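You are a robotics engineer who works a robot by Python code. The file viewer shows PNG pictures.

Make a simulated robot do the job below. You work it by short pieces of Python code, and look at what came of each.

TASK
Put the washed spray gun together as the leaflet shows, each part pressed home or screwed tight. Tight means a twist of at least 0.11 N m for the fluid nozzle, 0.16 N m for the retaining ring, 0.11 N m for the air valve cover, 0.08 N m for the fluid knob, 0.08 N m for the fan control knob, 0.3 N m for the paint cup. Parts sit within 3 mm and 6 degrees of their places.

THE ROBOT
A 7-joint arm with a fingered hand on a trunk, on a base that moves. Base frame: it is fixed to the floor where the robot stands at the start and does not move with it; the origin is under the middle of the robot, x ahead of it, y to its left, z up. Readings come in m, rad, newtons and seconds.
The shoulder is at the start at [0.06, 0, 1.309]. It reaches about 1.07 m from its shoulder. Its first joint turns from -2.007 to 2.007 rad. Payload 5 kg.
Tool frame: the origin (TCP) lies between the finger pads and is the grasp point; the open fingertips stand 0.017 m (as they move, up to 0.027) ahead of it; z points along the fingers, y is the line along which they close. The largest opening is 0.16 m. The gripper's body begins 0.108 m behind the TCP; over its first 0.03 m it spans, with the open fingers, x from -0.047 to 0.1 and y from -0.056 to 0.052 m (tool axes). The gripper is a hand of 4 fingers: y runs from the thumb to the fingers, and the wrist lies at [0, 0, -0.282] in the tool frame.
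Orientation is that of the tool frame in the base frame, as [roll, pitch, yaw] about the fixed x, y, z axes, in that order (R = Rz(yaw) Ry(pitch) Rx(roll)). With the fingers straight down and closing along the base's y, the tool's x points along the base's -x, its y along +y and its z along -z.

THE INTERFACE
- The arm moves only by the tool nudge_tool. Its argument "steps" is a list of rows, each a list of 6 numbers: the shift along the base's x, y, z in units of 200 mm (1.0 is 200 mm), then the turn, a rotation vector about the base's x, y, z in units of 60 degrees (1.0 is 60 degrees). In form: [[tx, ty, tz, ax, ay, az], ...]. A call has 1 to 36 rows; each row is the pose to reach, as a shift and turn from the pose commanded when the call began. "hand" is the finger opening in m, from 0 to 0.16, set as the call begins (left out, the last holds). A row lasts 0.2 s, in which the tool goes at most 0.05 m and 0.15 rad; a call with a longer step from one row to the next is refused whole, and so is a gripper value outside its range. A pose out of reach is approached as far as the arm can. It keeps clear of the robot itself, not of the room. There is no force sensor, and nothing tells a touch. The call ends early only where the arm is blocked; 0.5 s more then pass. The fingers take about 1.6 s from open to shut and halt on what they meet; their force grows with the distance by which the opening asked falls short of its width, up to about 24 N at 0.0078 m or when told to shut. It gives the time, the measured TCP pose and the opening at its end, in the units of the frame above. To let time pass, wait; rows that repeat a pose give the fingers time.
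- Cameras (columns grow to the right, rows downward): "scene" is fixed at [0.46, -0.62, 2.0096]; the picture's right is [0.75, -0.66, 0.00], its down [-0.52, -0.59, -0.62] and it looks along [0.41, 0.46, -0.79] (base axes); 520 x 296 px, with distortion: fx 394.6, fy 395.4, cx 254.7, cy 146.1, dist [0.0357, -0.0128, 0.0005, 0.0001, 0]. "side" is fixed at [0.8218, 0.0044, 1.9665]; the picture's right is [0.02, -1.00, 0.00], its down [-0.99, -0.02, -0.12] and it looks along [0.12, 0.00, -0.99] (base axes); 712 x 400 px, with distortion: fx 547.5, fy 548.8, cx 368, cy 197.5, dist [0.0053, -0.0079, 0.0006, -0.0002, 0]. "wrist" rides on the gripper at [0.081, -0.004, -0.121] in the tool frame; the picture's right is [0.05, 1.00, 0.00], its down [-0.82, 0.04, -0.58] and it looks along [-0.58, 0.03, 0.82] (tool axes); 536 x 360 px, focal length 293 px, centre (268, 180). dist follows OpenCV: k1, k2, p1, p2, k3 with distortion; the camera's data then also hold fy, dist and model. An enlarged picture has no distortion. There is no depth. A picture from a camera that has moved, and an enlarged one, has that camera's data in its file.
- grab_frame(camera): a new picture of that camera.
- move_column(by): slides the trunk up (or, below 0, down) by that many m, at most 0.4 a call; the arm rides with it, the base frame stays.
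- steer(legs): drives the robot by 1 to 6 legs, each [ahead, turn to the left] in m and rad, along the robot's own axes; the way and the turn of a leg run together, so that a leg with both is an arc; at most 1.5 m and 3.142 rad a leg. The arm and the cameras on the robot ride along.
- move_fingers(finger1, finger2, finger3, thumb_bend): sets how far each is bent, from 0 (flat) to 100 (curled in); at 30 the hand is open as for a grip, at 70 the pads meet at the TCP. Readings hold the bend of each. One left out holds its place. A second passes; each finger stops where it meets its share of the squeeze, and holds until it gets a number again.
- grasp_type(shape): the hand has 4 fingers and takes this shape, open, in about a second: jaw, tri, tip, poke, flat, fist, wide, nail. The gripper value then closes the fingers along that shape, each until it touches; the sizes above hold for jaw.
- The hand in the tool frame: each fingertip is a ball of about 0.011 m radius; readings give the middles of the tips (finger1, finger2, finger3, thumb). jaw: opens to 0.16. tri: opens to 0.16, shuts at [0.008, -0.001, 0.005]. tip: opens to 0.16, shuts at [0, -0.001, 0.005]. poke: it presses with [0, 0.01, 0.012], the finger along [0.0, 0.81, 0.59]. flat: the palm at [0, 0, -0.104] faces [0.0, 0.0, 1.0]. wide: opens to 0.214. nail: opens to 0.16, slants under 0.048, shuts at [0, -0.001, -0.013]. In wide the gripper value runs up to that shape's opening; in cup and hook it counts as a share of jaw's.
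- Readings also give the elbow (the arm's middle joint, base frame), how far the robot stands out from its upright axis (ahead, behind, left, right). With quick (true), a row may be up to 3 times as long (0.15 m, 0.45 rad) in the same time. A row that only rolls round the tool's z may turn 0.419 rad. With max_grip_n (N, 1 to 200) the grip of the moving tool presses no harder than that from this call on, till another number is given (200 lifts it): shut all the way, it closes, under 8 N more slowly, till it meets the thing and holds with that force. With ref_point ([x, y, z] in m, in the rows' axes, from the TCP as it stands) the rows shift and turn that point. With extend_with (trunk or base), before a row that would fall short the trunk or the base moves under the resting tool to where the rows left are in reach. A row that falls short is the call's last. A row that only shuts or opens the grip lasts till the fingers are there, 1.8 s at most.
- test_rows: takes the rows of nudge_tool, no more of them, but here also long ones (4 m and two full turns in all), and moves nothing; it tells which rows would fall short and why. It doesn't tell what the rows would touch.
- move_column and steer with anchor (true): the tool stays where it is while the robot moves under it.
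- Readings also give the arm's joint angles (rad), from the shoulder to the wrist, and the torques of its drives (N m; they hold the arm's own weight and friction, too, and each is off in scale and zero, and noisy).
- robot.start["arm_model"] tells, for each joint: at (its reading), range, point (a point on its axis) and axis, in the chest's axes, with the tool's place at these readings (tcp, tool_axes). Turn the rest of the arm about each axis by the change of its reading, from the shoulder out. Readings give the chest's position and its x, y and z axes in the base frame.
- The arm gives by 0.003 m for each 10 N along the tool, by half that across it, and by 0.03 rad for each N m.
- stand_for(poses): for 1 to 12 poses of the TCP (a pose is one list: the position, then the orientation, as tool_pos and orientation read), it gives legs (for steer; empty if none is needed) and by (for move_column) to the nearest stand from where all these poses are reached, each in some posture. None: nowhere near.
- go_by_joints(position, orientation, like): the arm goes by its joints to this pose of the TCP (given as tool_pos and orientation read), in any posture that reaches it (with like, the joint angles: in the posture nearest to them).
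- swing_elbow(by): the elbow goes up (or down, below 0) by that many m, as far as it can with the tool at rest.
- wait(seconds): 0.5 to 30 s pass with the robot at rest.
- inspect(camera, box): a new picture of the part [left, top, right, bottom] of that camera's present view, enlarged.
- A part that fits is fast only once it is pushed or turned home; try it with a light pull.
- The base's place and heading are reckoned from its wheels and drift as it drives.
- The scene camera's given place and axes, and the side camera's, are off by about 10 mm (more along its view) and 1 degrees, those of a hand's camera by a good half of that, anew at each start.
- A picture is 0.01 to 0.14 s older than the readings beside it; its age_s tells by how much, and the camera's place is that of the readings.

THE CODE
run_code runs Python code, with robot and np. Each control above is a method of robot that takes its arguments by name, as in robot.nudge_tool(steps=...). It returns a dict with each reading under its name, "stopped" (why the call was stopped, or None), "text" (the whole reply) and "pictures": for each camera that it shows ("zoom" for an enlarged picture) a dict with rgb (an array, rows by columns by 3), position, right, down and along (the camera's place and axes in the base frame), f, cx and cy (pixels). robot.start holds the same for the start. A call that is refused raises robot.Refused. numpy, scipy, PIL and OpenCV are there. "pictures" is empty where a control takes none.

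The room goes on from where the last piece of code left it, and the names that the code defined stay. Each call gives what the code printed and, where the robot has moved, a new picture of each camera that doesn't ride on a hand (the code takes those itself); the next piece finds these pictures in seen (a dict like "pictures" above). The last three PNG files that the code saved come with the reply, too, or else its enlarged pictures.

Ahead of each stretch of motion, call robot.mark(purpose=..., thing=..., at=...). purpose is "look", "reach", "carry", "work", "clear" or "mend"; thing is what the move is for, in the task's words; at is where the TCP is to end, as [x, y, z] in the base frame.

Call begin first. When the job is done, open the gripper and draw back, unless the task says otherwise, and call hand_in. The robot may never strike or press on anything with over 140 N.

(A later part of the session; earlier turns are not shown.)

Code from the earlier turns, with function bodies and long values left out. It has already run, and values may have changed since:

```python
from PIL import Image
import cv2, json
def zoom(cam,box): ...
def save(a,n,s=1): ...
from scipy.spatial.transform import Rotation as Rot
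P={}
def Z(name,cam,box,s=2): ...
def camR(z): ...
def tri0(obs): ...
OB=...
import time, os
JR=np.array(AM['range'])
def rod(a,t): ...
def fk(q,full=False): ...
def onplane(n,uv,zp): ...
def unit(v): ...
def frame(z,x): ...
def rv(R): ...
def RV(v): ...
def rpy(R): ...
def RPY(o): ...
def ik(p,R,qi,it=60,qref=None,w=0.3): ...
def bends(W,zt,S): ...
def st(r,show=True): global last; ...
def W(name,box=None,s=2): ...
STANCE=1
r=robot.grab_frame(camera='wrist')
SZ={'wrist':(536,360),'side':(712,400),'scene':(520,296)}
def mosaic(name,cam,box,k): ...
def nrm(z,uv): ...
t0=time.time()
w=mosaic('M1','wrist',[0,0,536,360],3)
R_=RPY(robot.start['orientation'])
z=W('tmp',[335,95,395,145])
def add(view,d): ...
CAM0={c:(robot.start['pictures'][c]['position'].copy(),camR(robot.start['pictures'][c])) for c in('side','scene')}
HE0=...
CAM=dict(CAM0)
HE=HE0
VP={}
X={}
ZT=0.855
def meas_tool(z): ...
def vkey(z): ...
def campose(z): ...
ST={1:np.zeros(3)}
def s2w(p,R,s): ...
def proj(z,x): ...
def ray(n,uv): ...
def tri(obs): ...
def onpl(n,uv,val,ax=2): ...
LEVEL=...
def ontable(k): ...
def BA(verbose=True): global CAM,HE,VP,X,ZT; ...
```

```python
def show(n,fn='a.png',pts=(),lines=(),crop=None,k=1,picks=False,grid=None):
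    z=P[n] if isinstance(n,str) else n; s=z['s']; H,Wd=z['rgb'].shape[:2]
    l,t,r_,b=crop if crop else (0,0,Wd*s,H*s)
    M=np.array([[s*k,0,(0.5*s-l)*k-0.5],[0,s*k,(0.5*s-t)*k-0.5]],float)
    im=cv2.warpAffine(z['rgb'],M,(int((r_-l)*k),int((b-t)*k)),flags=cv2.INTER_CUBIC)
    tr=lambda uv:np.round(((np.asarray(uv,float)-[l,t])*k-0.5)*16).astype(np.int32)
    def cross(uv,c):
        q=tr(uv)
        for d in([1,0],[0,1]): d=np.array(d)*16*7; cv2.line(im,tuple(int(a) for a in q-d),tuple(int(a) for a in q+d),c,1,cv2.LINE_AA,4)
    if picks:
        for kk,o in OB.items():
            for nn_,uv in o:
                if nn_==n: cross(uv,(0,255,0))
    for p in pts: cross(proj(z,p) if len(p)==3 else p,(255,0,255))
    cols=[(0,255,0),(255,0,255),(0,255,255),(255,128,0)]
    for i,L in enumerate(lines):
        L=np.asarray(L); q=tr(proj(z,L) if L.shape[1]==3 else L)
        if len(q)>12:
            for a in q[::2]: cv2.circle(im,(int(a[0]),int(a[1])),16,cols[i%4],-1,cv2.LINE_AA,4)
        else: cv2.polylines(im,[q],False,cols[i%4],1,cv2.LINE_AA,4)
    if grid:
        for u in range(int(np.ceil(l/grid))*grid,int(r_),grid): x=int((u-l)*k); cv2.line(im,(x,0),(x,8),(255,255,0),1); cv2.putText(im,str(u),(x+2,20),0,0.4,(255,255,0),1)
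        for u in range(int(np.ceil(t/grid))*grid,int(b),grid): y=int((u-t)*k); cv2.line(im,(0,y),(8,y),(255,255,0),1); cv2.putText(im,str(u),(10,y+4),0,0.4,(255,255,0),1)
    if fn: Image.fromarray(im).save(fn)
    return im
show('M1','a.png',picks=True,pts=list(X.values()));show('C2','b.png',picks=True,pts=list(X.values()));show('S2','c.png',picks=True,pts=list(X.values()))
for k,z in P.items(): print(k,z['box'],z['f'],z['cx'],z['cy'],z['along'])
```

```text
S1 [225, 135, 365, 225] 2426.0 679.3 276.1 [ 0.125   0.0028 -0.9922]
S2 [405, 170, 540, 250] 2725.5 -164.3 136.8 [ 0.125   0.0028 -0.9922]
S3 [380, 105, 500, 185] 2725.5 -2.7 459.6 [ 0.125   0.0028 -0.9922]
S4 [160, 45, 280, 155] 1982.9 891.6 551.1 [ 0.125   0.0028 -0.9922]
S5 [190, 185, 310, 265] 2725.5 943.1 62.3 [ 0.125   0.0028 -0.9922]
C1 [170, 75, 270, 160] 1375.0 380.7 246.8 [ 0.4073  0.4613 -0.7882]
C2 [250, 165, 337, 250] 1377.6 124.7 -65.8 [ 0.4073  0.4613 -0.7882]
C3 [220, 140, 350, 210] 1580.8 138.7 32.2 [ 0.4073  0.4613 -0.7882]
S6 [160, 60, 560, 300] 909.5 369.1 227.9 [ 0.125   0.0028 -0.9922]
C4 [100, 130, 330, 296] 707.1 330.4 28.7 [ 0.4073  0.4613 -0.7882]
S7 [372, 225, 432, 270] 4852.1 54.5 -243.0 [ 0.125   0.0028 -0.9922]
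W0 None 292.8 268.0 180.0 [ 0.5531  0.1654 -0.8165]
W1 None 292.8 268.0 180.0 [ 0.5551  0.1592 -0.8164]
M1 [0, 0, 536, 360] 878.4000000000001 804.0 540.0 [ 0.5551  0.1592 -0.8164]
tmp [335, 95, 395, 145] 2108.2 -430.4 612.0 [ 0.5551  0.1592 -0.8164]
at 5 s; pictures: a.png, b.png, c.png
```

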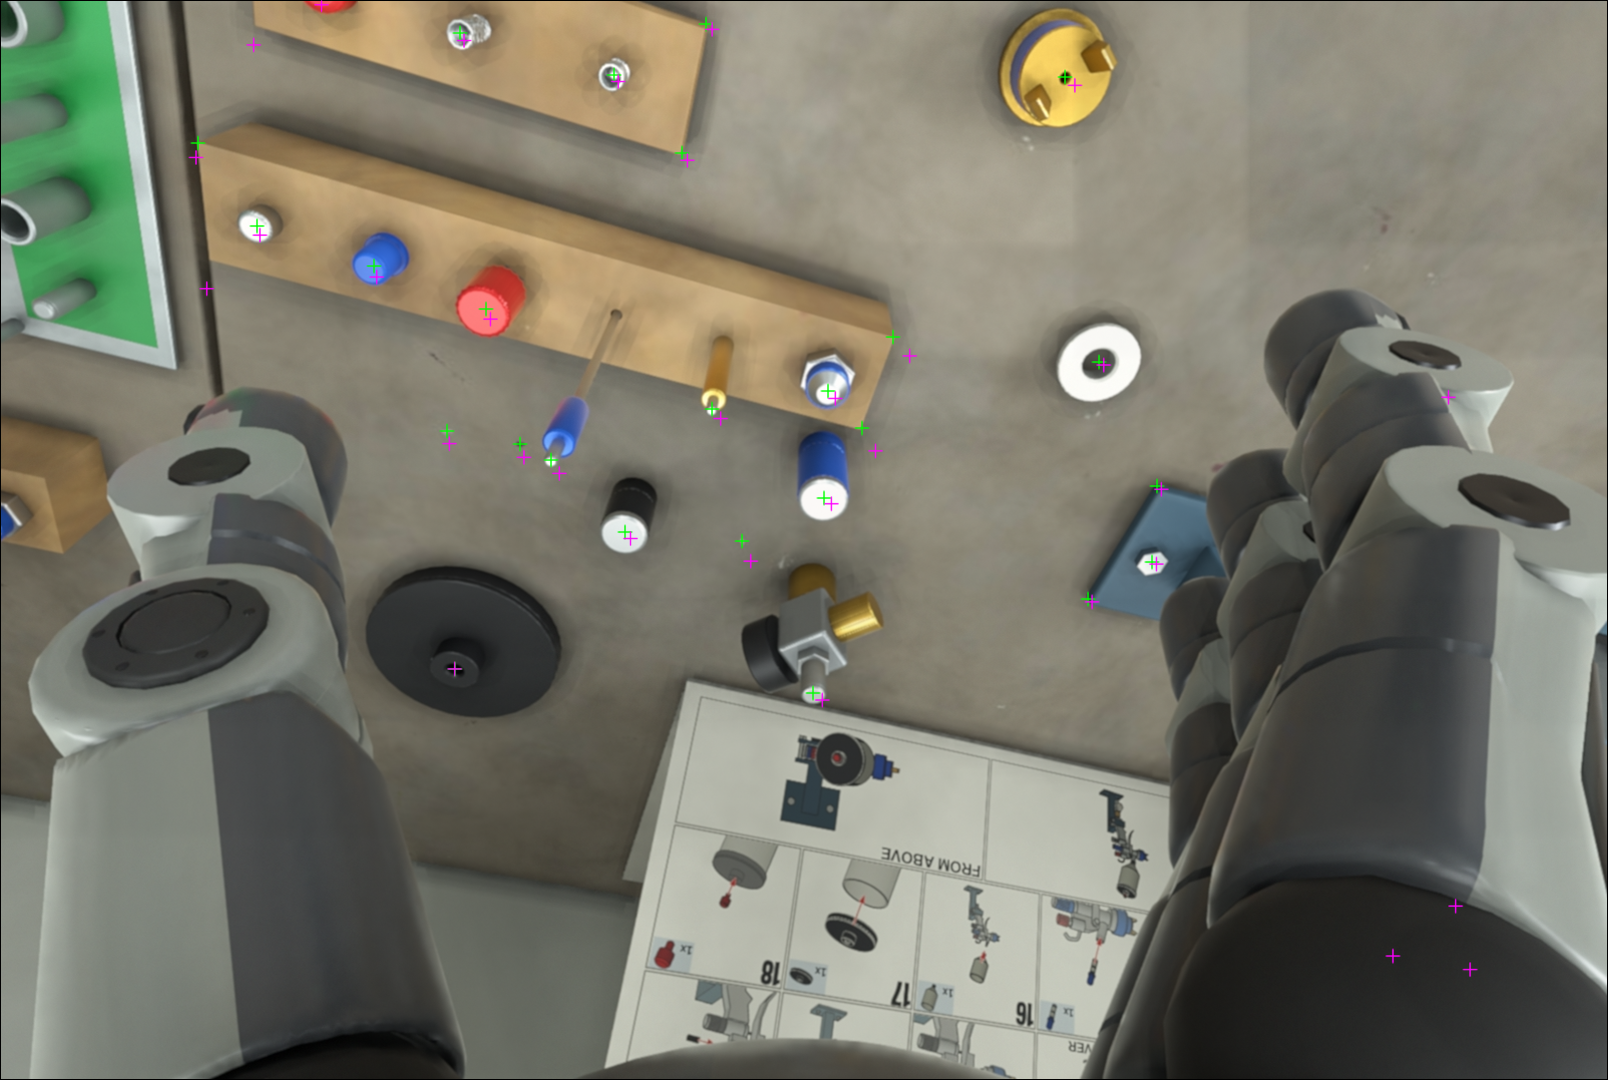

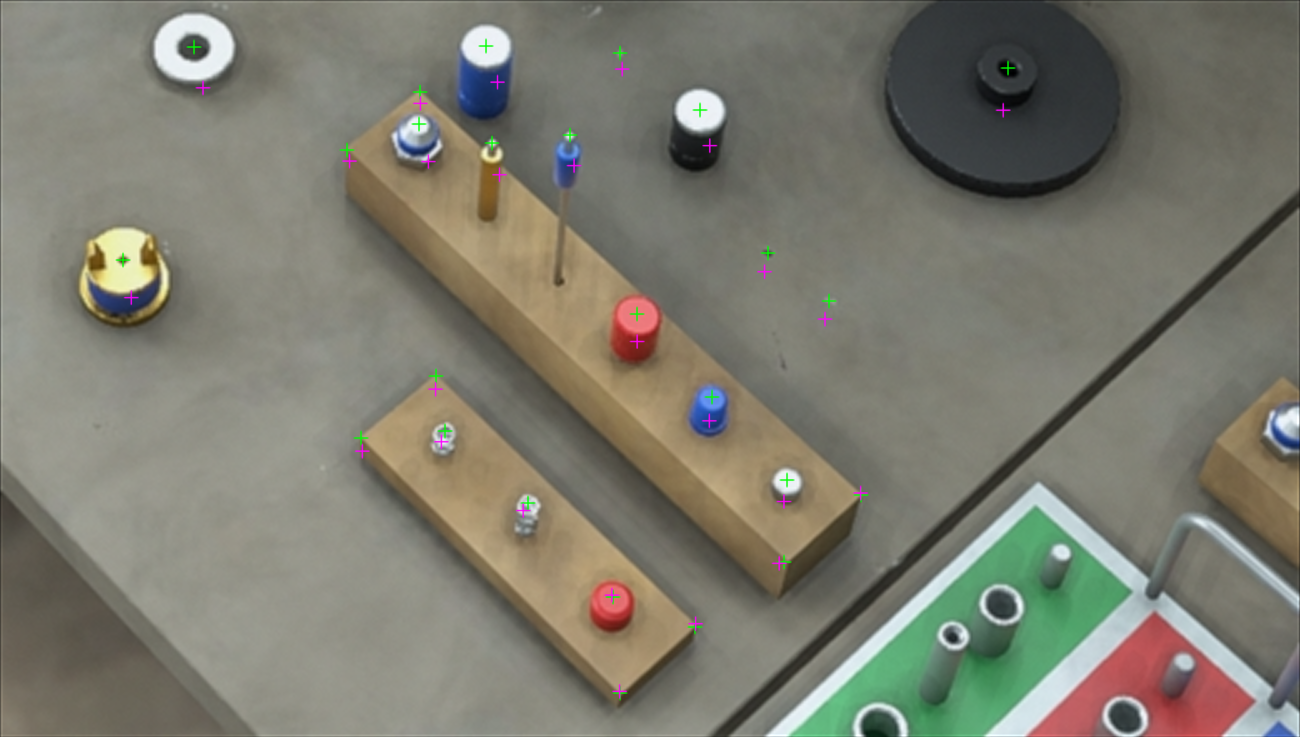

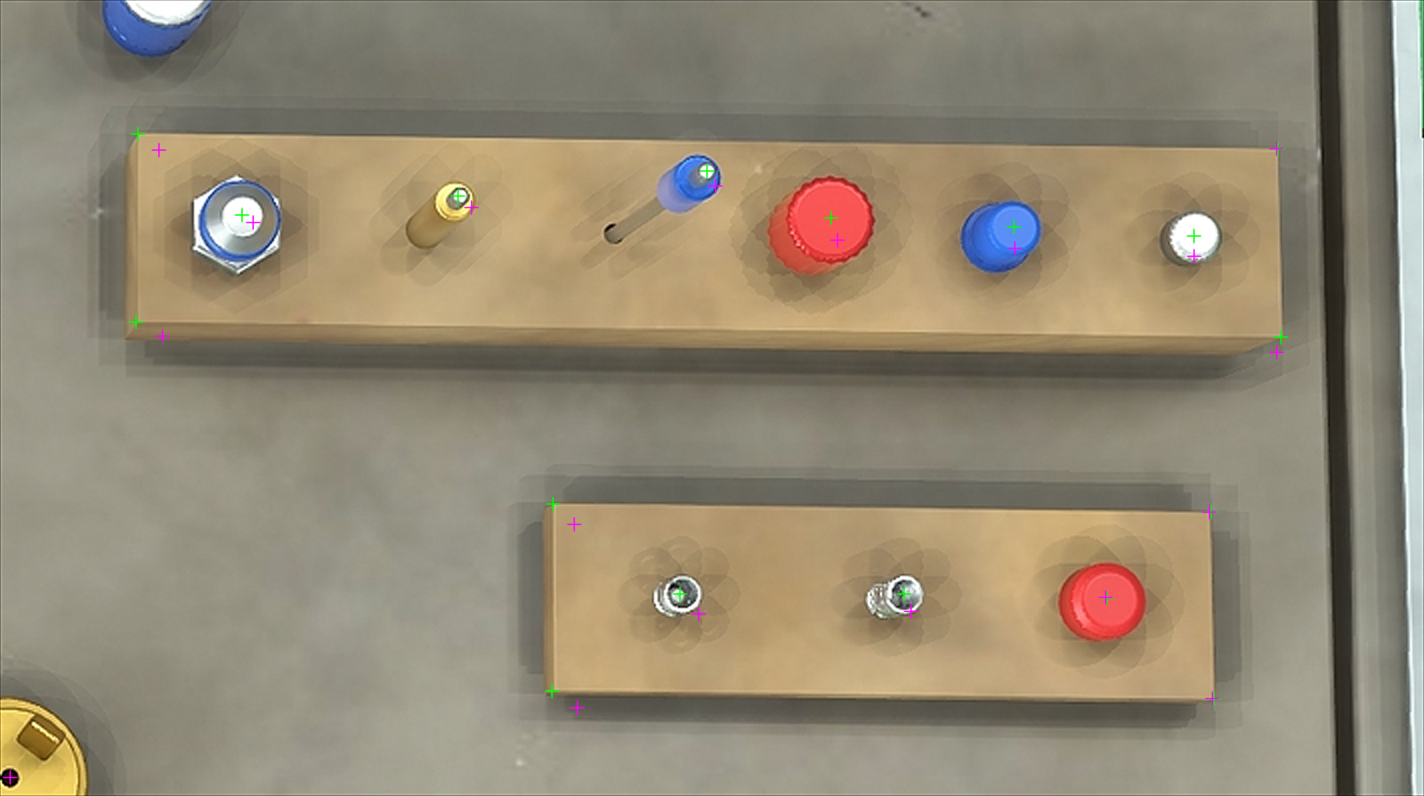

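```python
def BA(verbose=True):
    global CAM,HE,VP,X,ZT
    keys=[k for k,o in OB.items() if len(o)>=2]
    wv={}
    for k in keys:
        for n,uv in OB[k]:
            if P[n]['cam']=='wrist': wv.setdefault(vkey(P[n]),P[n])
    wk=list(wv); sts=sorted({wv[k]['stance'] for k in wk}-{1})
    cams=[CAM['side'],CAM['scene']]+[campose(wv[k]) for k in wk]; nc=len(cams)
    X0=np.array([X[k] if k in X else tri(OB[k])[0] for k in keys])
    ci=[];pi=[];nn=[];sg=[];nm=[]
    for i,k in enumerate(keys):
        for n,uv in OB[k]:
            z=P[n]; ci.append({'side':0,'scene':1}.get(z['cam']) if z['cam']!='wrist' else 2+wk.index(vkey(z))); pi.append(i); nn.append(nrm(z,uv)[:2]); sg.append((0.9 if z['s']==1 else 0.6)/z['f']); nm.append((k,n))
    ci=np.array(ci);pi=np.array(pi);nn=np.array(nn);sg=np.array(sg)
    tb=np.array([i for i,k in enumerate(keys) if ontable(k)]); lv=[[keys.index(k) for k in g if k in keys] for g in LEVEL]
    MT=[meas_tool(wv[k]) for k in wk]; o1=nc*6+7; o2=o1+3*len(sts)
    def unpack(v):
        C=[(cams[i][0]+v[6*i:6*i+3],RV(v[6*i+3:6*i+6])@cams[i][1]) for i in range(nc)]
        h=v[nc*6:nc*6+6]; return C,(HE0[0]+h[:3],RV(h[3:])@HE0[1]),v[nc*6+6],X0+v[o2:].reshape(-1,3)
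    def res(v):
        C,H,zt,XX=unpack(v)
        for j,s in enumerate(sts): ST[s]=v[o1+3*j:o1+3*j+3].copy()
        Cp=np.array([c[0] for c in C]);CR=np.array([c[1] for c in C])
        c=np.einsum('ni,nij->nj',XX[pi]-Cp[ci],CR[ci]); e=(c[:,:2]/c[:,2:]-nn)/sg[:,None]
        out=[e.ravel(),(XX[tb,2]-zt)/0.0001]
        for g in lv: out.append((XX[g,2]-XX[g,2].mean())/0.0003)
        for i,n in enumerate(('side','scene')): out+=[(C[i][0]-CAM0[n][0])/0.015,rv(C[i][1]@CAM0[n][1].T)/0.02]
        out+=[v[nc*6:nc*6+3]/0.004,v[nc*6+3:nc*6+6]/0.008,v[o1:o2]/0.03]
        for j,k in enumerate(wk):
            p,R=s2w(*MT[j],wv[k]['stance']); Rt=C[2+j][1]@H[1].T; pt=C[2+j][0]-Rt@H[0]
            out+=[(pt-p)/0.0004,rv(Rt@R.T)/0.001]
        return np.concatenate(out)
    v=np.zeros(o2+3*len(keys)); v[nc*6+6]=ZT; v[nc*6:nc*6+3]=HE[0]-HE0[0]; v[nc*6+3:nc*6+6]=rv(HE[1]@HE0[1].T)
    for j,s in enumerate(sts): v[o1+3*j:o1+3*j+3]=ST[s]
    no=2*len(ci)+len(tb)
    for it in range(10):
        r0=res(v); J=np.zeros((len(r0),len(v)))
        for a in range(o2):
            d=v.copy();d[a]+=1e-6;J[:,a]=(res(d)-r0)/1e-6
        own=np.r_[np.repeat(pi,2),tb]
        for ax in range(3):
            d=v.copy();d[o2+ax::3]+=1e-6;col=(res(d)-r0)/1e-6; J[np.arange(no),o2+3*own+ax]=col[:no]
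        row=no
        for g in lv:
            for a,i in enumerate(g):
                for b,j in enumerate(g): J[row+a,o2+3*j+2]=((a==b)-1/len(g))/0.0003
            row+=len(g)
        w=np.ones(len(r0))
        if it>1: w[:2*len(ci)]=np.repeat(1/np.sqrt(1+(r0[:2*len(ci)].reshape(-1,2)**2).sum(1)/4),2)
        J*=w[:,None]; Hs=J.T@J; dv=np.linalg.solve(Hs+1e-3*np.eye(len(v)),-J.T@(r0*w)); v+=dv
        if it>2 and np.abs(dv).max()<1e-5: break
    r0=res(v); C,HE,ZT,XX=unpack(v); CAM={'side':C[0],'scene':C[1]}
    for j,k in enumerate(wk): VP[k]=C[2+j]
    X={k:XX[i] for i,k in enumerate(keys)}
    e=np.linalg.norm(r0[:2*len(ci)].reshape(-1,2),axis=1)
    if verbose:
        sd=np.sqrt(np.diag(np.linalg.inv(Hs+1e-3*np.eye(len(v)))))
        print('n',len(ci),'rms',np.sqrt((e**2).mean()).round(2),'med',np.median(e).round(2),'ZT',round(ZT,4),'+-',sd[nc*6+6].round(4),'\nHE',v[nc*6:nc*6+6],'+-',sd[nc*6:nc*6+6],'ST',ST)
        print('worst',[(nm[i],float(e[i].round(1))) for i in np.argsort(-e)[:6]])
        print('view res (mm, mrad)'); rr=r0[-6*len(wk):].reshape(-1,6)*np.array([.4,.4,.4,1,1,1]); print(rr[-12:].round(2))
        for n in CAM: print(n,CAM[n][0]-CAM0[n][0],np.degrees(rv(CAM[n][1]@CAM0[n][1].T)))
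    return nm,e
CAM=dict(CAM0); HE=HE0; VP={}; X={}; ZT=0.855
BA()
for k in X: print(k,X[k])
```

```text
n 98 rms 1.0 med 0.5 ZT 0.7845 +- 0.0066 
HE [-0.0005  0.0004 -0.0001 -0.0041 -0.0061 -0.0042] +- [0.0038 0.0038 0.0039 0.003  0.0051 0.0067] ST {1: array([0., 0., 0.])}
worst [(('filter', 'M1'), 3.5), (('plate_c', 'C1'), 3.3), (('rackC', 'M1'), 2.8), (('rackD', 'M1'), 2.4), (('fan', 'M1'), 2.4), (('rackC', 'C2'), 2.3)]
view res (mm, mrad)
[[ 0.    0.    0.    0.08 -0.07  0.06]]
side [-0.0018 -0.0052 -0.0002] [ 0.1334 -0.1045 -0.5332]
scene [-0.0037 -0.0012 -0.0012] [-1.122   0.8231 -0.8764]
boltR [1.0387 0.0656 0.7981]
post_a [1.0525 0.116  0.9555]
post_b [1.0525 0.0863 0.9556]
post_c [1.0232 0.0863 0.9556]
port [0.9471 0.1791 1.0937]
plate_b [1.0737 0.0518 0.7902]
plate_c [1.0039 0.0514 0.7903]
baffle [ 0.9546 -0.0042  0.7933]
nozzle [ 0.9782 -0.1153  0.8377]
valve [ 0.9777 -0.1556  0.8738]
needle [ 0.9751 -0.1953  0.9298]
fan [ 0.978  -0.2364  0.8456]
filter [ 0.9782 -0.2769  0.8352]
pin [ 0.9779 -0.317   0.8271]
spr1 [ 0.902  -0.2107  0.812 ]
spr2 [ 0.902  -0.2564  0.8207]
vent [ 0.9025 -0.3016  0.8101]
fluid [ 1.0305 -0.1006  0.8252]
cover [ 1.0782 -0.1774  0.8149]
reg [ 1.1041 -0.0838  0.8626]
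trig_hole [0.8443 0.3181 0.8136]
trig_tip [0.9591 0.3066 0.8132]
rackA [ 0.9981 -0.095   0.8189]
rackB [ 0.998  -0.3376  0.8188]
rackC [ 0.9577 -0.3372  0.8189]
rackD [ 0.9579 -0.095   0.8188]
rack2A [ 0.9221 -0.1861  0.7977]
rack2B [ 0.9221 -0.3275  0.7976]
rack2C [ 0.8821 -0.3272  0.7977]
rack2D [ 0.8817 -0.1859  0.7976]
spot1 [ 1.0653 -0.2314  0.7845]
spot2 [ 1.0679 -0.2635  0.7845]
spot3 [ 1.0898 -0.123   0.7845]
spot4 [0.8397 0.2494 0.7845]
spot5 [0.9244 0.1284 0.7845]
aircap [ 0.8616 -0.0692  0.8084]
lid [ 1.1914 -0.2459  0.8074]
at 5 s; pictures: none, as the robot has not moved
```

```python
z=Z('C5','scene',[205,100,335,200],2.5); save(z,'a.png',2.5)
z=mosaic('S8','side',[230,170,349,237],6); show(z,'b.png',k=2,grid=50)
show('C1','c.png',crop=(360,40,780,600),k=2,grid=50)
```

```text
at 5 s; pictures: a.png, b.png, c.png
```

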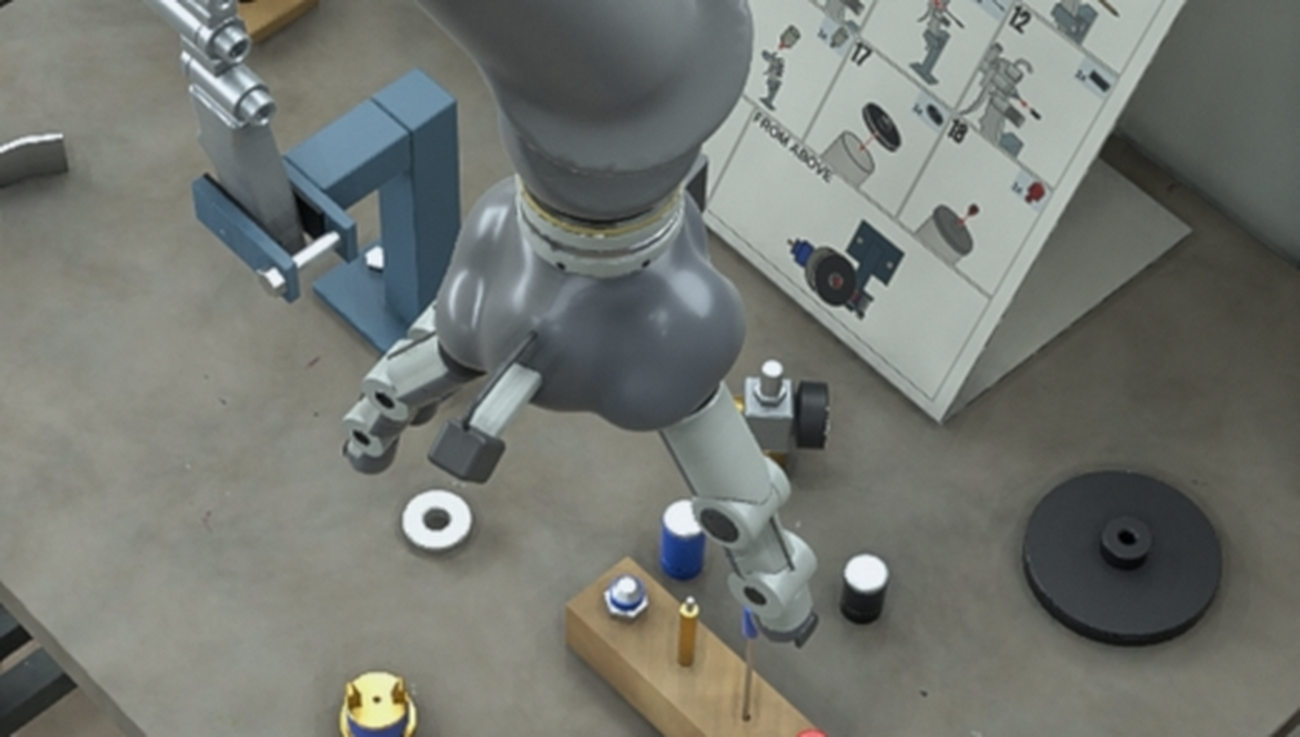

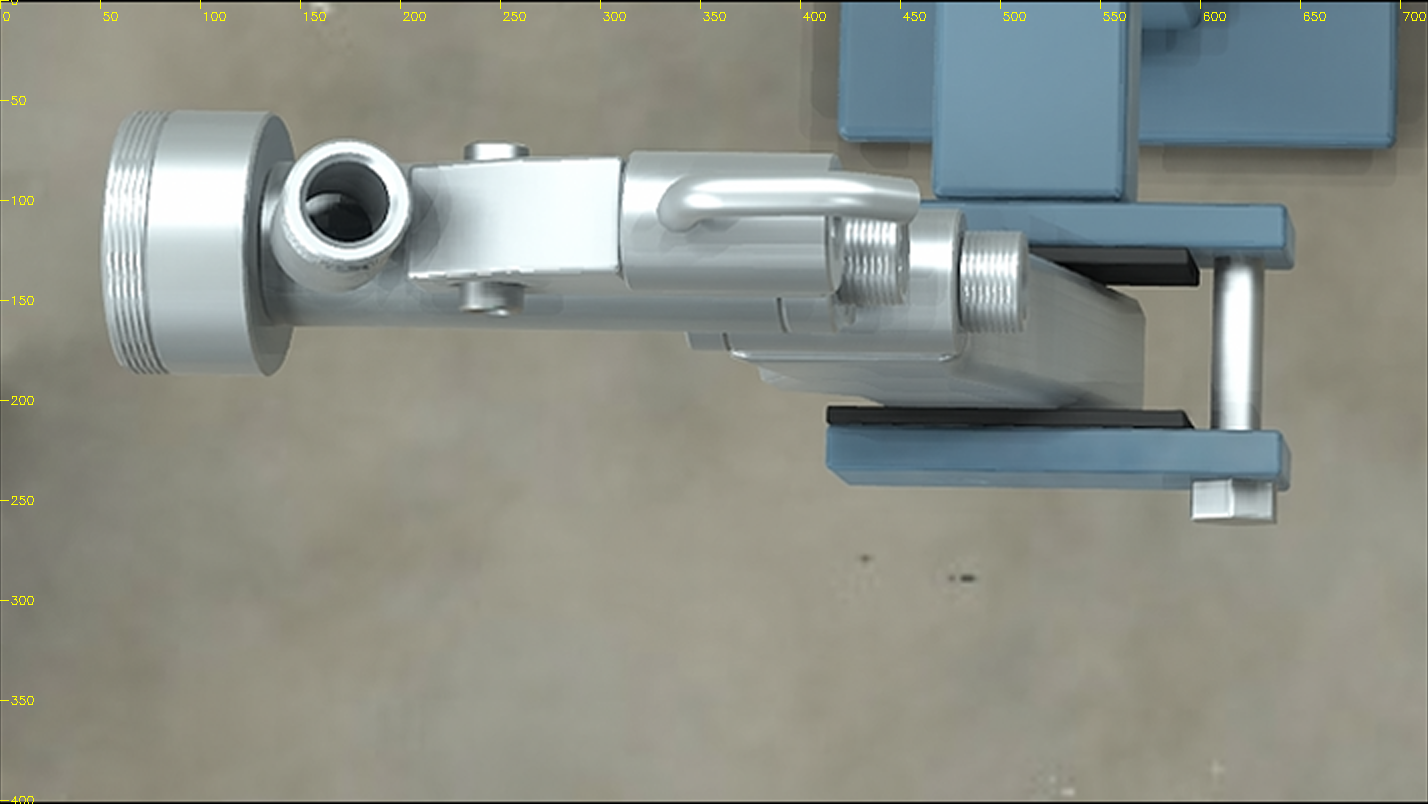

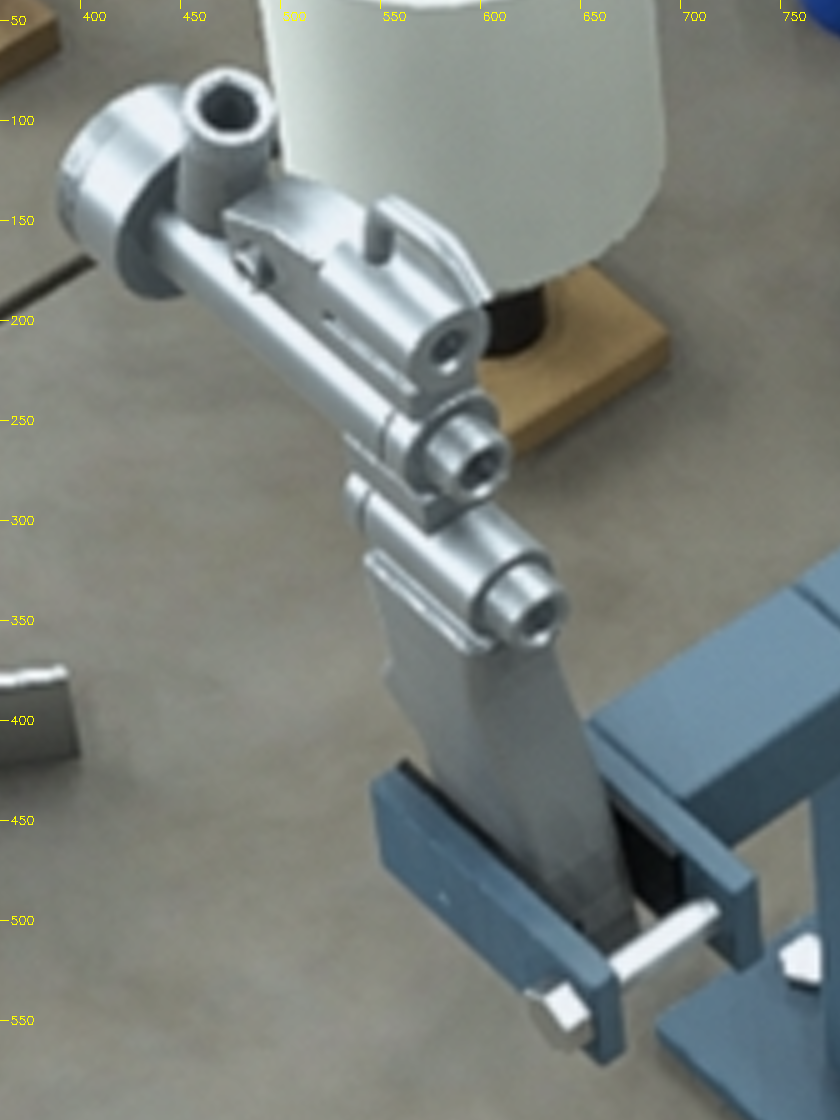

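```python
def c1(u,v): return (360+u/2,40+v/2)
def s8(u,v): return (u/2,v/2)
G0={'cupport':[('S8',s8(346,200)),('C1',c1(228,107))],
'fanport':[('S8',s8(836,224)),('C1',c1(447,345))],
'midport':[('S8',s8(903,262)),('C1',c1(481,466))],
'lowport':[('S8',s8(1021,283)),('C1',c1(540,616))],
'clampN':[('S8',s8(1283,472)),('C1',c1(597,991))],
'clampF':[('S8',s8(1286,206)),('C1',c1(755,876))],
'clampNL':[('S8',s8(827,468)),('C1',c1(373,787))],
'pinhole':[('S8',s8(492,312)),('C1',c1(250,268))],
'hooktip':[('S8',s8(918,199)),('C1',c1(483,297))],
}
for k,o in G0.items(): print(k,*tri(o))
for k,uv in dict(front_top=(104,240),front_far=(125,112),front_near=(128,373),back_far=(272,112),back_near=(272,375)).items(): print(k,onpl('S8',s8(*uv),1.055))
```

```text
cupport [0.9467 0.1787 1.0945] [0.05 0.3 ]
fanport [0.9463 0.1146 1.0809] [0.06 0.34]
midport [0.9451 0.1085 1.0535] [0.15 0.83]
lowport [0.9465 0.0952 1.0215] [0.   0.01]
clampN [0.9263 0.0606 0.956 ] [0.02 0.09]
clampF [0.9676 0.061  0.957 ] [0.1  0.56]
clampNL [0.9262 0.1313 0.9548] [0.09 0.52]
pinhole [0.9349 0.1626 1.0719] [0.16 0.89]
hooktip [0.9464 0.1008 1.1043] [0.11 0.63]
front_top [0.9464 0.2205 1.055 ]
front_far [0.9646 0.2184 1.055 ]
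front_near [0.9277 0.2164 1.055 ]
back_far [0.9649 0.1977 1.055 ]
back_near [0.9277 0.1962 1.055 ]
at 5 s; pictures: none, as the robot has not moved
```

```python
def chest():
    A=np.array(last['chest axes']).T; U,_,V=np.linalg.svd(A); return np.array(last['chest position']),U@V
def tochest(p,R,dz=0):
    c,A=chest(); return A.T@(np.array(p)-c-[0,0,dz]),A.T@R
def iksols(p,R,n=60,dz=0,seed=0):
    rg=np.random.default_rng(seed); pc,Rc=tochest(p,R,dz); out=[]
    for i in range(n):
        qi=rg.uniform(JR[:,0],JR[:,1])*0.8; qi[1]=abs(qi[1])*0.7; qi[3]=1.5
        q,e=ik(pc,Rc,qi)
        if e<1e-3: out.append(q)
    return np.array(out)
def elbow(q,dz=0):
    c,A=chest(); return c+[0,0,dz]+A@fk(q,True)[2][3]
def margin(q): return np.minimum(q-JR[:,0],JR[:,1]-q)
c,A=chest(); pp,RR=fk(np.array(last['joint angles'])); print(c+A@pp,last['tool_pos'])
for nm,p,R in [('pick',[0.955,-0.004,0.80],frame([0,0,-1],[0,-1,0])),('A up',[0.946,0.26,1.054],frame([0,-1,0],[0,0,1])),('B up',[0.946,0.03,1.054],frame([0,1,0],[0,0,1]))]:
    S=iksols(p,R,80); S=S[np.argsort(S[:,0])]; print(nm)
    for q in S[::2]: print(q.round(2),elbow(q).round(2),margin(q)[:6].min().round(2))
```

```text
[ 0.922  -0.1437  1.0109] [0.9212, -0.1429, 1.0105]
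pick
[-0.73  2.6  -1.6   1.96  1.59  2.48  1.38] [0.67 0.25 0.98] 0.11
[-0.72  2.71 -1.69  1.96  1.61  2.59  1.39] [0.65 0.22 0.96] 0.0
[-0.64  2.04 -1.29  1.96 -0.45 -1.83 -0.6 ] [0.77 0.34 1.12] 0.6
[-0.49  1.68 -1.08  1.96  1.49  1.38  1.41] [0.84 0.33 1.25] 0.6
[-0.32  1.44 -0.88  1.96  1.45  1.04  1.45] [0.87 0.29 1.33] 0.6
[-0.3   1.42 -0.86  1.96 -1.17 -1.   -1.16] [0.87 0.28 1.34] 0.6
[-0.26  1.37 -0.81  1.96  1.43  0.92  1.47] [0.88 0.26 1.36] 0.6
[-0.05  1.2  -0.58  1.96  1.34  0.63  1.54] [0.89 0.19 1.42] 0.6
[ 0.09  1.13 -0.43  1.96  1.25  0.46  1.63] [0.89 0.15 1.44] 0.6
[ 0.1   1.13 -0.41  1.96  1.23  0.44  1.64] [0.89 0.14 1.44] 0.6
[ 0.11  1.12 -0.41  1.96 -1.69 -0.43 -1.27] [0.89 0.14 1.44] 0.6
[ 0.16  1.11 -0.35  1.96 -1.78 -0.38 -1.25] [0.89 0.12 1.45] 0.6
[ 0.17  1.1  -0.34  1.96  1.15  0.36  1.72] [0.89 0.12 1.45] 0.6
[ 0.27  1.07 -0.23  1.96  0.98  0.27  1.88] [0.88 0.09 1.46] 0.6
[ 0.33  1.07 -0.17  1.96  0.83  0.22  2.02] [0.88 0.07 1.46] 0.6
[ 0.35  1.06 -0.14  1.96  0.75  0.2   2.11] [0.88 0.06 1.46] 0.6
[ 0.4   1.06 -0.09  1.96 -2.53 -0.17 -0.74] [0.88 0.05 1.47] 0.33
[ 0.42  1.06 -0.07  1.96 -2.64 -0.16 -0.64] [0.87 0.04 1.47] 0.22
[ 0.45  1.05 -0.04  1.96 -2.86 -0.15 -0.44] [0.87 0.03 1.47] 0.0
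[ 0.45  1.05 -0.04  1.96 -2.86 -0.15 -0.44] [0.87 0.03 1.47] 0.0
[ 0.51  1.05  0.02  1.96 -0.21  0.15  3.  ] [0.87 0.01 1.47] 0.6
[ 0.53  1.05  0.05  1.96  2.86 -0.15  0.07] [0.86 0.01 1.47] 0.0
[ 0.53  1.05  0.05  1.96  2.86 -0.15  0.07] [0.86 0.01 1.47] 0.0
[ 0.56  1.06  0.07  1.96 -0.52  0.16 -3.  ] [ 0.86 -0.    1.47] 0.6
[ 0.57  1.06  0.09  1.96 -0.6   0.17 -2.93] [ 0.86 -0.01  1.47] 0.6
[ 0.7   1.07  0.23  1.96 -1.12  0.27 -2.53] [ 0.85 -0.05  1.46] 0.6
[ 0.87  1.12  0.4   1.96  1.92 -0.43  0.97] [ 0.83 -0.09  1.44] 0.6
[ 0.99  1.18  0.54  1.96 -1.61  0.57 -2.38] [ 0.81 -0.13  1.43] 0.6
[ 1.05  1.22  0.6   1.96 -1.69  0.65 -2.39] [ 0.8  -0.15  1.41] 0.6
[ 1.07  1.23  0.63  1.96 -1.71  0.68 -2.39] [ 0.79 -0.16  1.41] 0.6
[ 1.39  1.55  0.98  1.96  1.67 -1.2   1.2 ] [ 0.71 -0.23  1.29] 0.57
[ 1.45  1.65  1.06  1.96  1.65 -1.34  1.21] [ 0.69 -0.24  1.26] 0.51
[ 1.6   1.98  1.26  1.96 -2.62  1.76 -3.  ] [ 0.63 -0.22  1.14] 0.24
[ 1.62  2.05  1.3   1.96  1.61 -1.85  1.24] [ 0.62 -0.22  1.12] 0.34
A up
[-1.33  2.17 -1.65  1.37 -0.18  2.21  2.4 ] [0.57 0.43 1.09] 0.54
[-1.33  2.19 -1.68  1.37 -0.17  2.23  2.37] [0.57 0.43 1.09] 0.52
[-1.31  1.91 -1.35  1.37 -0.35  2.04  2.73] [0.58 0.47 1.17] 0.65
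[-1.29  1.84 -1.26  1.37 -0.43  2.01  2.83] [0.58 0.48 1.2 ] 0.67
[-1.22  1.69 -1.07  1.37 -0.6   1.97  3.  ] [0.61 0.49 1.25] 0.73
[-1.22  1.69 -1.07  1.37 -0.6   1.97  3.  ] [0.61 0.49 1.25] 0.73
[-1.16  2.5  -2.21  1.37 -0.2   2.72  1.77] [0.6  0.35 1.01] 0.14
[-1.02  1.44 -0.68  1.37 -1.02  2.04 -3.  ] [0.67 0.47 1.33] 0.82
[-0.88  1.35 -0.46  1.37 -1.26  2.14 -2.91] [0.71 0.45 1.36] 0.72
[-0.79  1.32 -0.32  1.37 -1.41  2.22 -2.88] [0.74 0.43 1.37] 0.64
[-0.56  1.28  0.01  1.37 -1.82  2.49 -2.9 ] [0.79 0.38 1.38] 0.38
[-0.5   1.29  0.1   1.37 -1.96  2.59 -2.94] [0.81 0.37 1.38] 0.27
[-0.48  1.29  0.13  1.37 -2.    2.62 -2.95] [0.81 0.36 1.38] 0.24
[-0.44  1.29  0.19  1.37 -2.1   2.7  -2.99] [0.82 0.35 1.38] 0.16
[-0.43  1.3   0.2   1.37 -2.12  2.71 -3.  ] [0.82 0.35 1.38] 0.15
[-0.43  1.3   0.2   1.37 -2.12  2.71 -3.  ] [0.82 0.35 1.38] 0.15
[-0.43  1.3   0.2   1.37 -2.12  2.71 -3.  ] [0.82 0.35 1.38] 0.15
[-0.38  1.31  0.28  1.37 -2.86 -2.86  2.63] [0.83 0.34 1.37] 0.0
B up
[ 0.63  1.28 -0.4   1.56 -0.7  -2.86  2.99] [ 0.87 -0.05  1.39] 0.0
[ 0.66  1.27 -0.37  1.56 -0.81 -2.76  2.91] [ 0.86 -0.06  1.39] 0.1
[ 0.66  1.27 -0.36  1.56 -0.08  2.76 -2.64] [ 0.86 -0.06  1.39] 0.1
[ 0.69  1.26 -0.33  1.56 -0.04  2.69 -2.56] [ 0.86 -0.07  1.39] 0.18
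[ 0.7   1.25 -0.31  1.56 -0.03  2.66 -2.53] [ 0.86 -0.07  1.39] 0.2
[ 0.71  1.25 -0.29  1.56 -0.98 -2.63  2.82] [ 0.86 -0.08  1.4 ] 0.23
[ 0.75  1.24 -0.24  1.56 -1.08 -2.55  2.78] [ 0.85 -0.09  1.4 ] 0.31
[ 0.81  1.23 -0.16  1.56 -1.2  -2.44  2.73] [ 0.84 -0.1   1.4 ] 0.42
[ 0.86  1.22 -0.1   1.56  0.07  2.37 -2.22] [ 0.83 -0.12  1.41] 0.49
[ 0.89  1.22 -0.07  1.56  0.07  2.34 -2.19] [ 0.82 -0.12  1.41] 0.52
[ 0.9   1.22 -0.04  1.56  0.07  2.32 -2.16] [ 0.82 -0.13  1.41] 0.54
[ 0.93  1.22 -0.01  1.56 -1.41 -2.29  2.68] [ 0.81 -0.13  1.41] 0.58
[ 1.01  1.22  0.09  1.56  0.07  2.19 -2.02] [ 0.8  -0.15  1.41] 0.67
[ 1.13  1.24  0.25  1.56  0.03  2.07 -1.86] [ 0.77 -0.18  1.4 ] 0.79
[ 1.16  1.25  0.28  1.56  0.02  2.04 -1.82] [ 0.76 -0.19  1.4 ] 0.8
[ 1.16  1.25  0.29  1.56  0.02  2.04 -1.82] [ 0.76 -0.19  1.4 ] 0.79
[ 1.24  1.27  0.38  1.56 -1.86 -1.97  2.71] [ 0.74 -0.2   1.39] 0.72
[ 1.27  1.29  0.44  1.56 -0.04  1.94 -1.68] [ 0.73 -0.21  1.38] 0.68
[ 1.36  1.34  0.56  1.56 -0.1   1.87 -1.56] [ 0.71 -0.23  1.37] 0.59
[ 1.42  1.37  0.63  1.56 -0.15  1.83 -1.49] [ 0.69 -0.24  1.36] 0.54
[ 1.51  1.45  0.77  1.56 -2.3  -1.77  2.89] [ 0.66 -0.25  1.33] 0.45
[ 1.55  1.49  0.83  1.56 -0.31  1.75 -1.29] [ 0.65 -0.26  1.31] 0.41
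[ 1.58  1.52  0.87  1.56 -0.35  1.74 -1.24] [ 0.64 -0.26  1.3 ] 0.38
[ 1.6   1.54  0.9   1.56 -2.46 -1.73  3.  ] [ 0.63 -0.26  1.3 ] 0.36
[ 1.65  1.62  0.99  1.56 -0.48  1.72 -1.11] [ 0.62 -0.27  1.27] 0.31
[ 1.67  2.6   2.11  1.56 -1.96  2.46 -0.68] [ 0.59 -0.1   0.99] 0.11
[ 1.74  1.78  1.17  1.56 -2.78 -1.74 -3.  ] [ 0.58 -0.26  1.21] 0.08
[ 1.76  1.85  1.24  1.56 -0.8   1.76 -0.87] [ 0.58 -0.26  1.19] 0.19
[ 1.77  1.86  1.25  1.56 -2.86 -1.76 -2.91] [ 0.57 -0.26  1.19] 0.0
[ 1.77  1.88  1.26  1.56 -0.83  1.77 -0.85] [ 0.57 -0.25  1.18] 0.18
[ 1.78  1.9   1.28  1.56 -0.86  1.78 -0.83] [ 0.57 -0.25  1.17] 0.17
at 5 s; pictures: none, as the robot has not moved
```

```python
CMD=[np.array(last['tool_pos'])*0.5+0.5*meas_tool(P['M1'])[0],frame([0,0,-1],meas_tool(P['M1'])[1][:,0])]
def now(): return np.array(last['tool_pos']),RPY(last['orientation'])
def dense(wps,blend=0.04):
    # rounded polyline through poses, starting at CMD
    W_=[(CMD[0],CMD[1])]+[(np.array(p,float),R) for p,R in wps]
    ps=[W_[0][0]];Rs=[W_[0][1]]
    for (p0,R0_),(p1,R1) in zip(W_[:-1],W_[1:]):
        w=rv(R1@R0_.T); L=max(np.linalg.norm(p1-p0),np.linalg.norm(w)/3); n=max(1,int(np.ceil(L/0.002)))
        for i in range(1,n+1): ps.append(p0+(p1-p0)*i/n);Rs.append(RV(w*i/n)@R0_)
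    ps=np.array(ps);qs=Rot.from_matrix(np.array(Rs)).as_quat()
    for i in range(1,len(qs)):
        if qs[i]@qs[i-1]<0: qs[i]*=-1
    k=int(blend/0.002/2)
    if k>0 and len(W_)>2:
        N=len(ps); p2=ps.copy();q2=qs.copy()
        for i in range(N):
            h=min(k,i,N-1-i); p2[i]=ps[i-h:i+h+1].mean(0); q2[i]=qs[i-h:i+h+1].mean(0)
        ps,qs=p2,q2
    return ps,qs/np.linalg.norm(qs,axis=1)[:,None]
def plan(wps,v=0.04,w=0.13,blend=0.04,ease=True,nmin=1):
    ps,qs=dense(wps,blend); Rr=Rot.from_quat(qs)
    c=np.maximum(np.linalg.norm(np.diff(ps,axis=0),axis=1)/v,(Rr[1:]*Rr[:-1].inv()).magnitude()/w)+1e-9; s=np.r_[0,np.cumsum(c)]; T=s[-1]
    n=max(nmin,int(np.ceil(T)))
    if ease and T>1.5:
        n=int(np.ceil(T+1.4)); wt=np.ones(n); wt[0]=0.5; wt[-1]=0.3; wt[-2]=min(wt[-2],0.75)
        while T/wt.sum()>1.0: wt=np.r_[wt[:1],1,wt[1:]]
    else: wt=np.ones(n)
    ss=np.cumsum(wt)/wt.sum()*T
    pp=np.array([np.interp(ss,s,ps[:,i]) for i in range(3)]).T; qq=np.array([np.interp(ss,s,qs[:,i]) for i in range(4)]).T
    return [(pp[i],Rot.from_quat(qq[i]).as_matrix()) for i in range(len(ss))]
def rows(path):
    out=[];prev=np.zeros(3)
    for p,R in path:
        w=rv(R@CMD[1].T); a=np.linalg.norm(w)
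        if a>1e-6:
            alt=w*(1-2*np.pi/a)
            if np.linalg.norm(alt-prev)<np.linalg.norm(w-prev): w=alt
        prev=w; out.append([float(round(x,6)) for x in np.r_[(p-CMD[0])/0.2,w/(np.pi/3)]])
    return out
def test(path):
    if len(path)>36: path=[path[i] for i in np.linspace(0,len(path)-1,36).round().astype(int)]
    t=robot.test_rows(steps=rows(path))['text']; t=t.split('fingertips at')[0].strip(); return t
def dev():
    p,R=now(); return (p-CMD[0])*1000,rv(R@CMD[1].T)*1000
def brief():
    d,a=dev(); print('t',last['clock'],'stop',last['stopped'],'pos',last['tool_pos'],'dev mm',d.round(1),'mrad',a.round(1),'open',last['opening'],'q',last['joint angles'],'cz',last['chest position'][2])
def run(path,quiet=False,**kw):
    global CMD
    for i in range(0,len(path),36):
        seg=path[i:i+36]; r=st(robot.nudge_tool(steps=rows(seg),**kw),False); CMD=[seg[-1][0].copy(),seg[-1][1].copy()]
        d,a=dev()
        if r['stopped'] or np.linalg.norm(d)>12 or np.linalg.norm(a)>60:
            print('!! STOP',r['text'].split('clock')[0],r['stopped']); brief(); raise RuntimeError('stopped')
    if not quiet: brief()
    return r
def tips(): print('tips',last['fingertips'],'bend',last['bend'],'open',last['opening'])
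Rb=frame([0,0,-1],[0,-1,0])
pth=plan([([0.935,-0.05,0.99],frame([0,0,-1],[-0.6,-0.8,0]))]); print(len(pth),test(pth))
print(test(plan([([0.935,-0.05,0.99],frame([0,0,-1],[-0.6,-0.8,0])),([0.955,-0.02,0.93],Rb),([0.955,-0.004,0.80],Rb)])))
robot.mark(purpose='reach',thing='baffle',at=[0.955,-0.004,0.80])
st(robot.grasp_type(shape='tip'))
z=Z('C6','scene',[205,100,335,200],2.5); save(z,'a.png',2.5)
save(W('tmp'),'b.png',2)
```

```text
7 every row is in reach
every row is in reach
t 5.8 stop None pos [0.9215, -0.1429, 1.0103] ori [3.141, -0.001, -2.913] open 0.1601 
  q [0.977, 0.579, 0.208, 2.053, -0.382, 0.616, -2.339] 
  tq [0.38, -22.78, -0.54, -6.86, -0.04, -0.02, -0.11] 
  tips [[0.0297, 0.1202, -0.0104], [-0.0004, 0.0903, 0.0059], [-0.03, 0.1198, -0.0103], [0.0005, -0.0933, 0.0045]] bend [5.0, 30.0, 5.0, 25.0] 
  base [0.4662, 0.0999, 0.223] chest [0.4669, 0.0963, 1.3093] elbow [0.711, -0.0478, 1.6093]
at 6 s; pictures: scene, side, a.png, b.png
```

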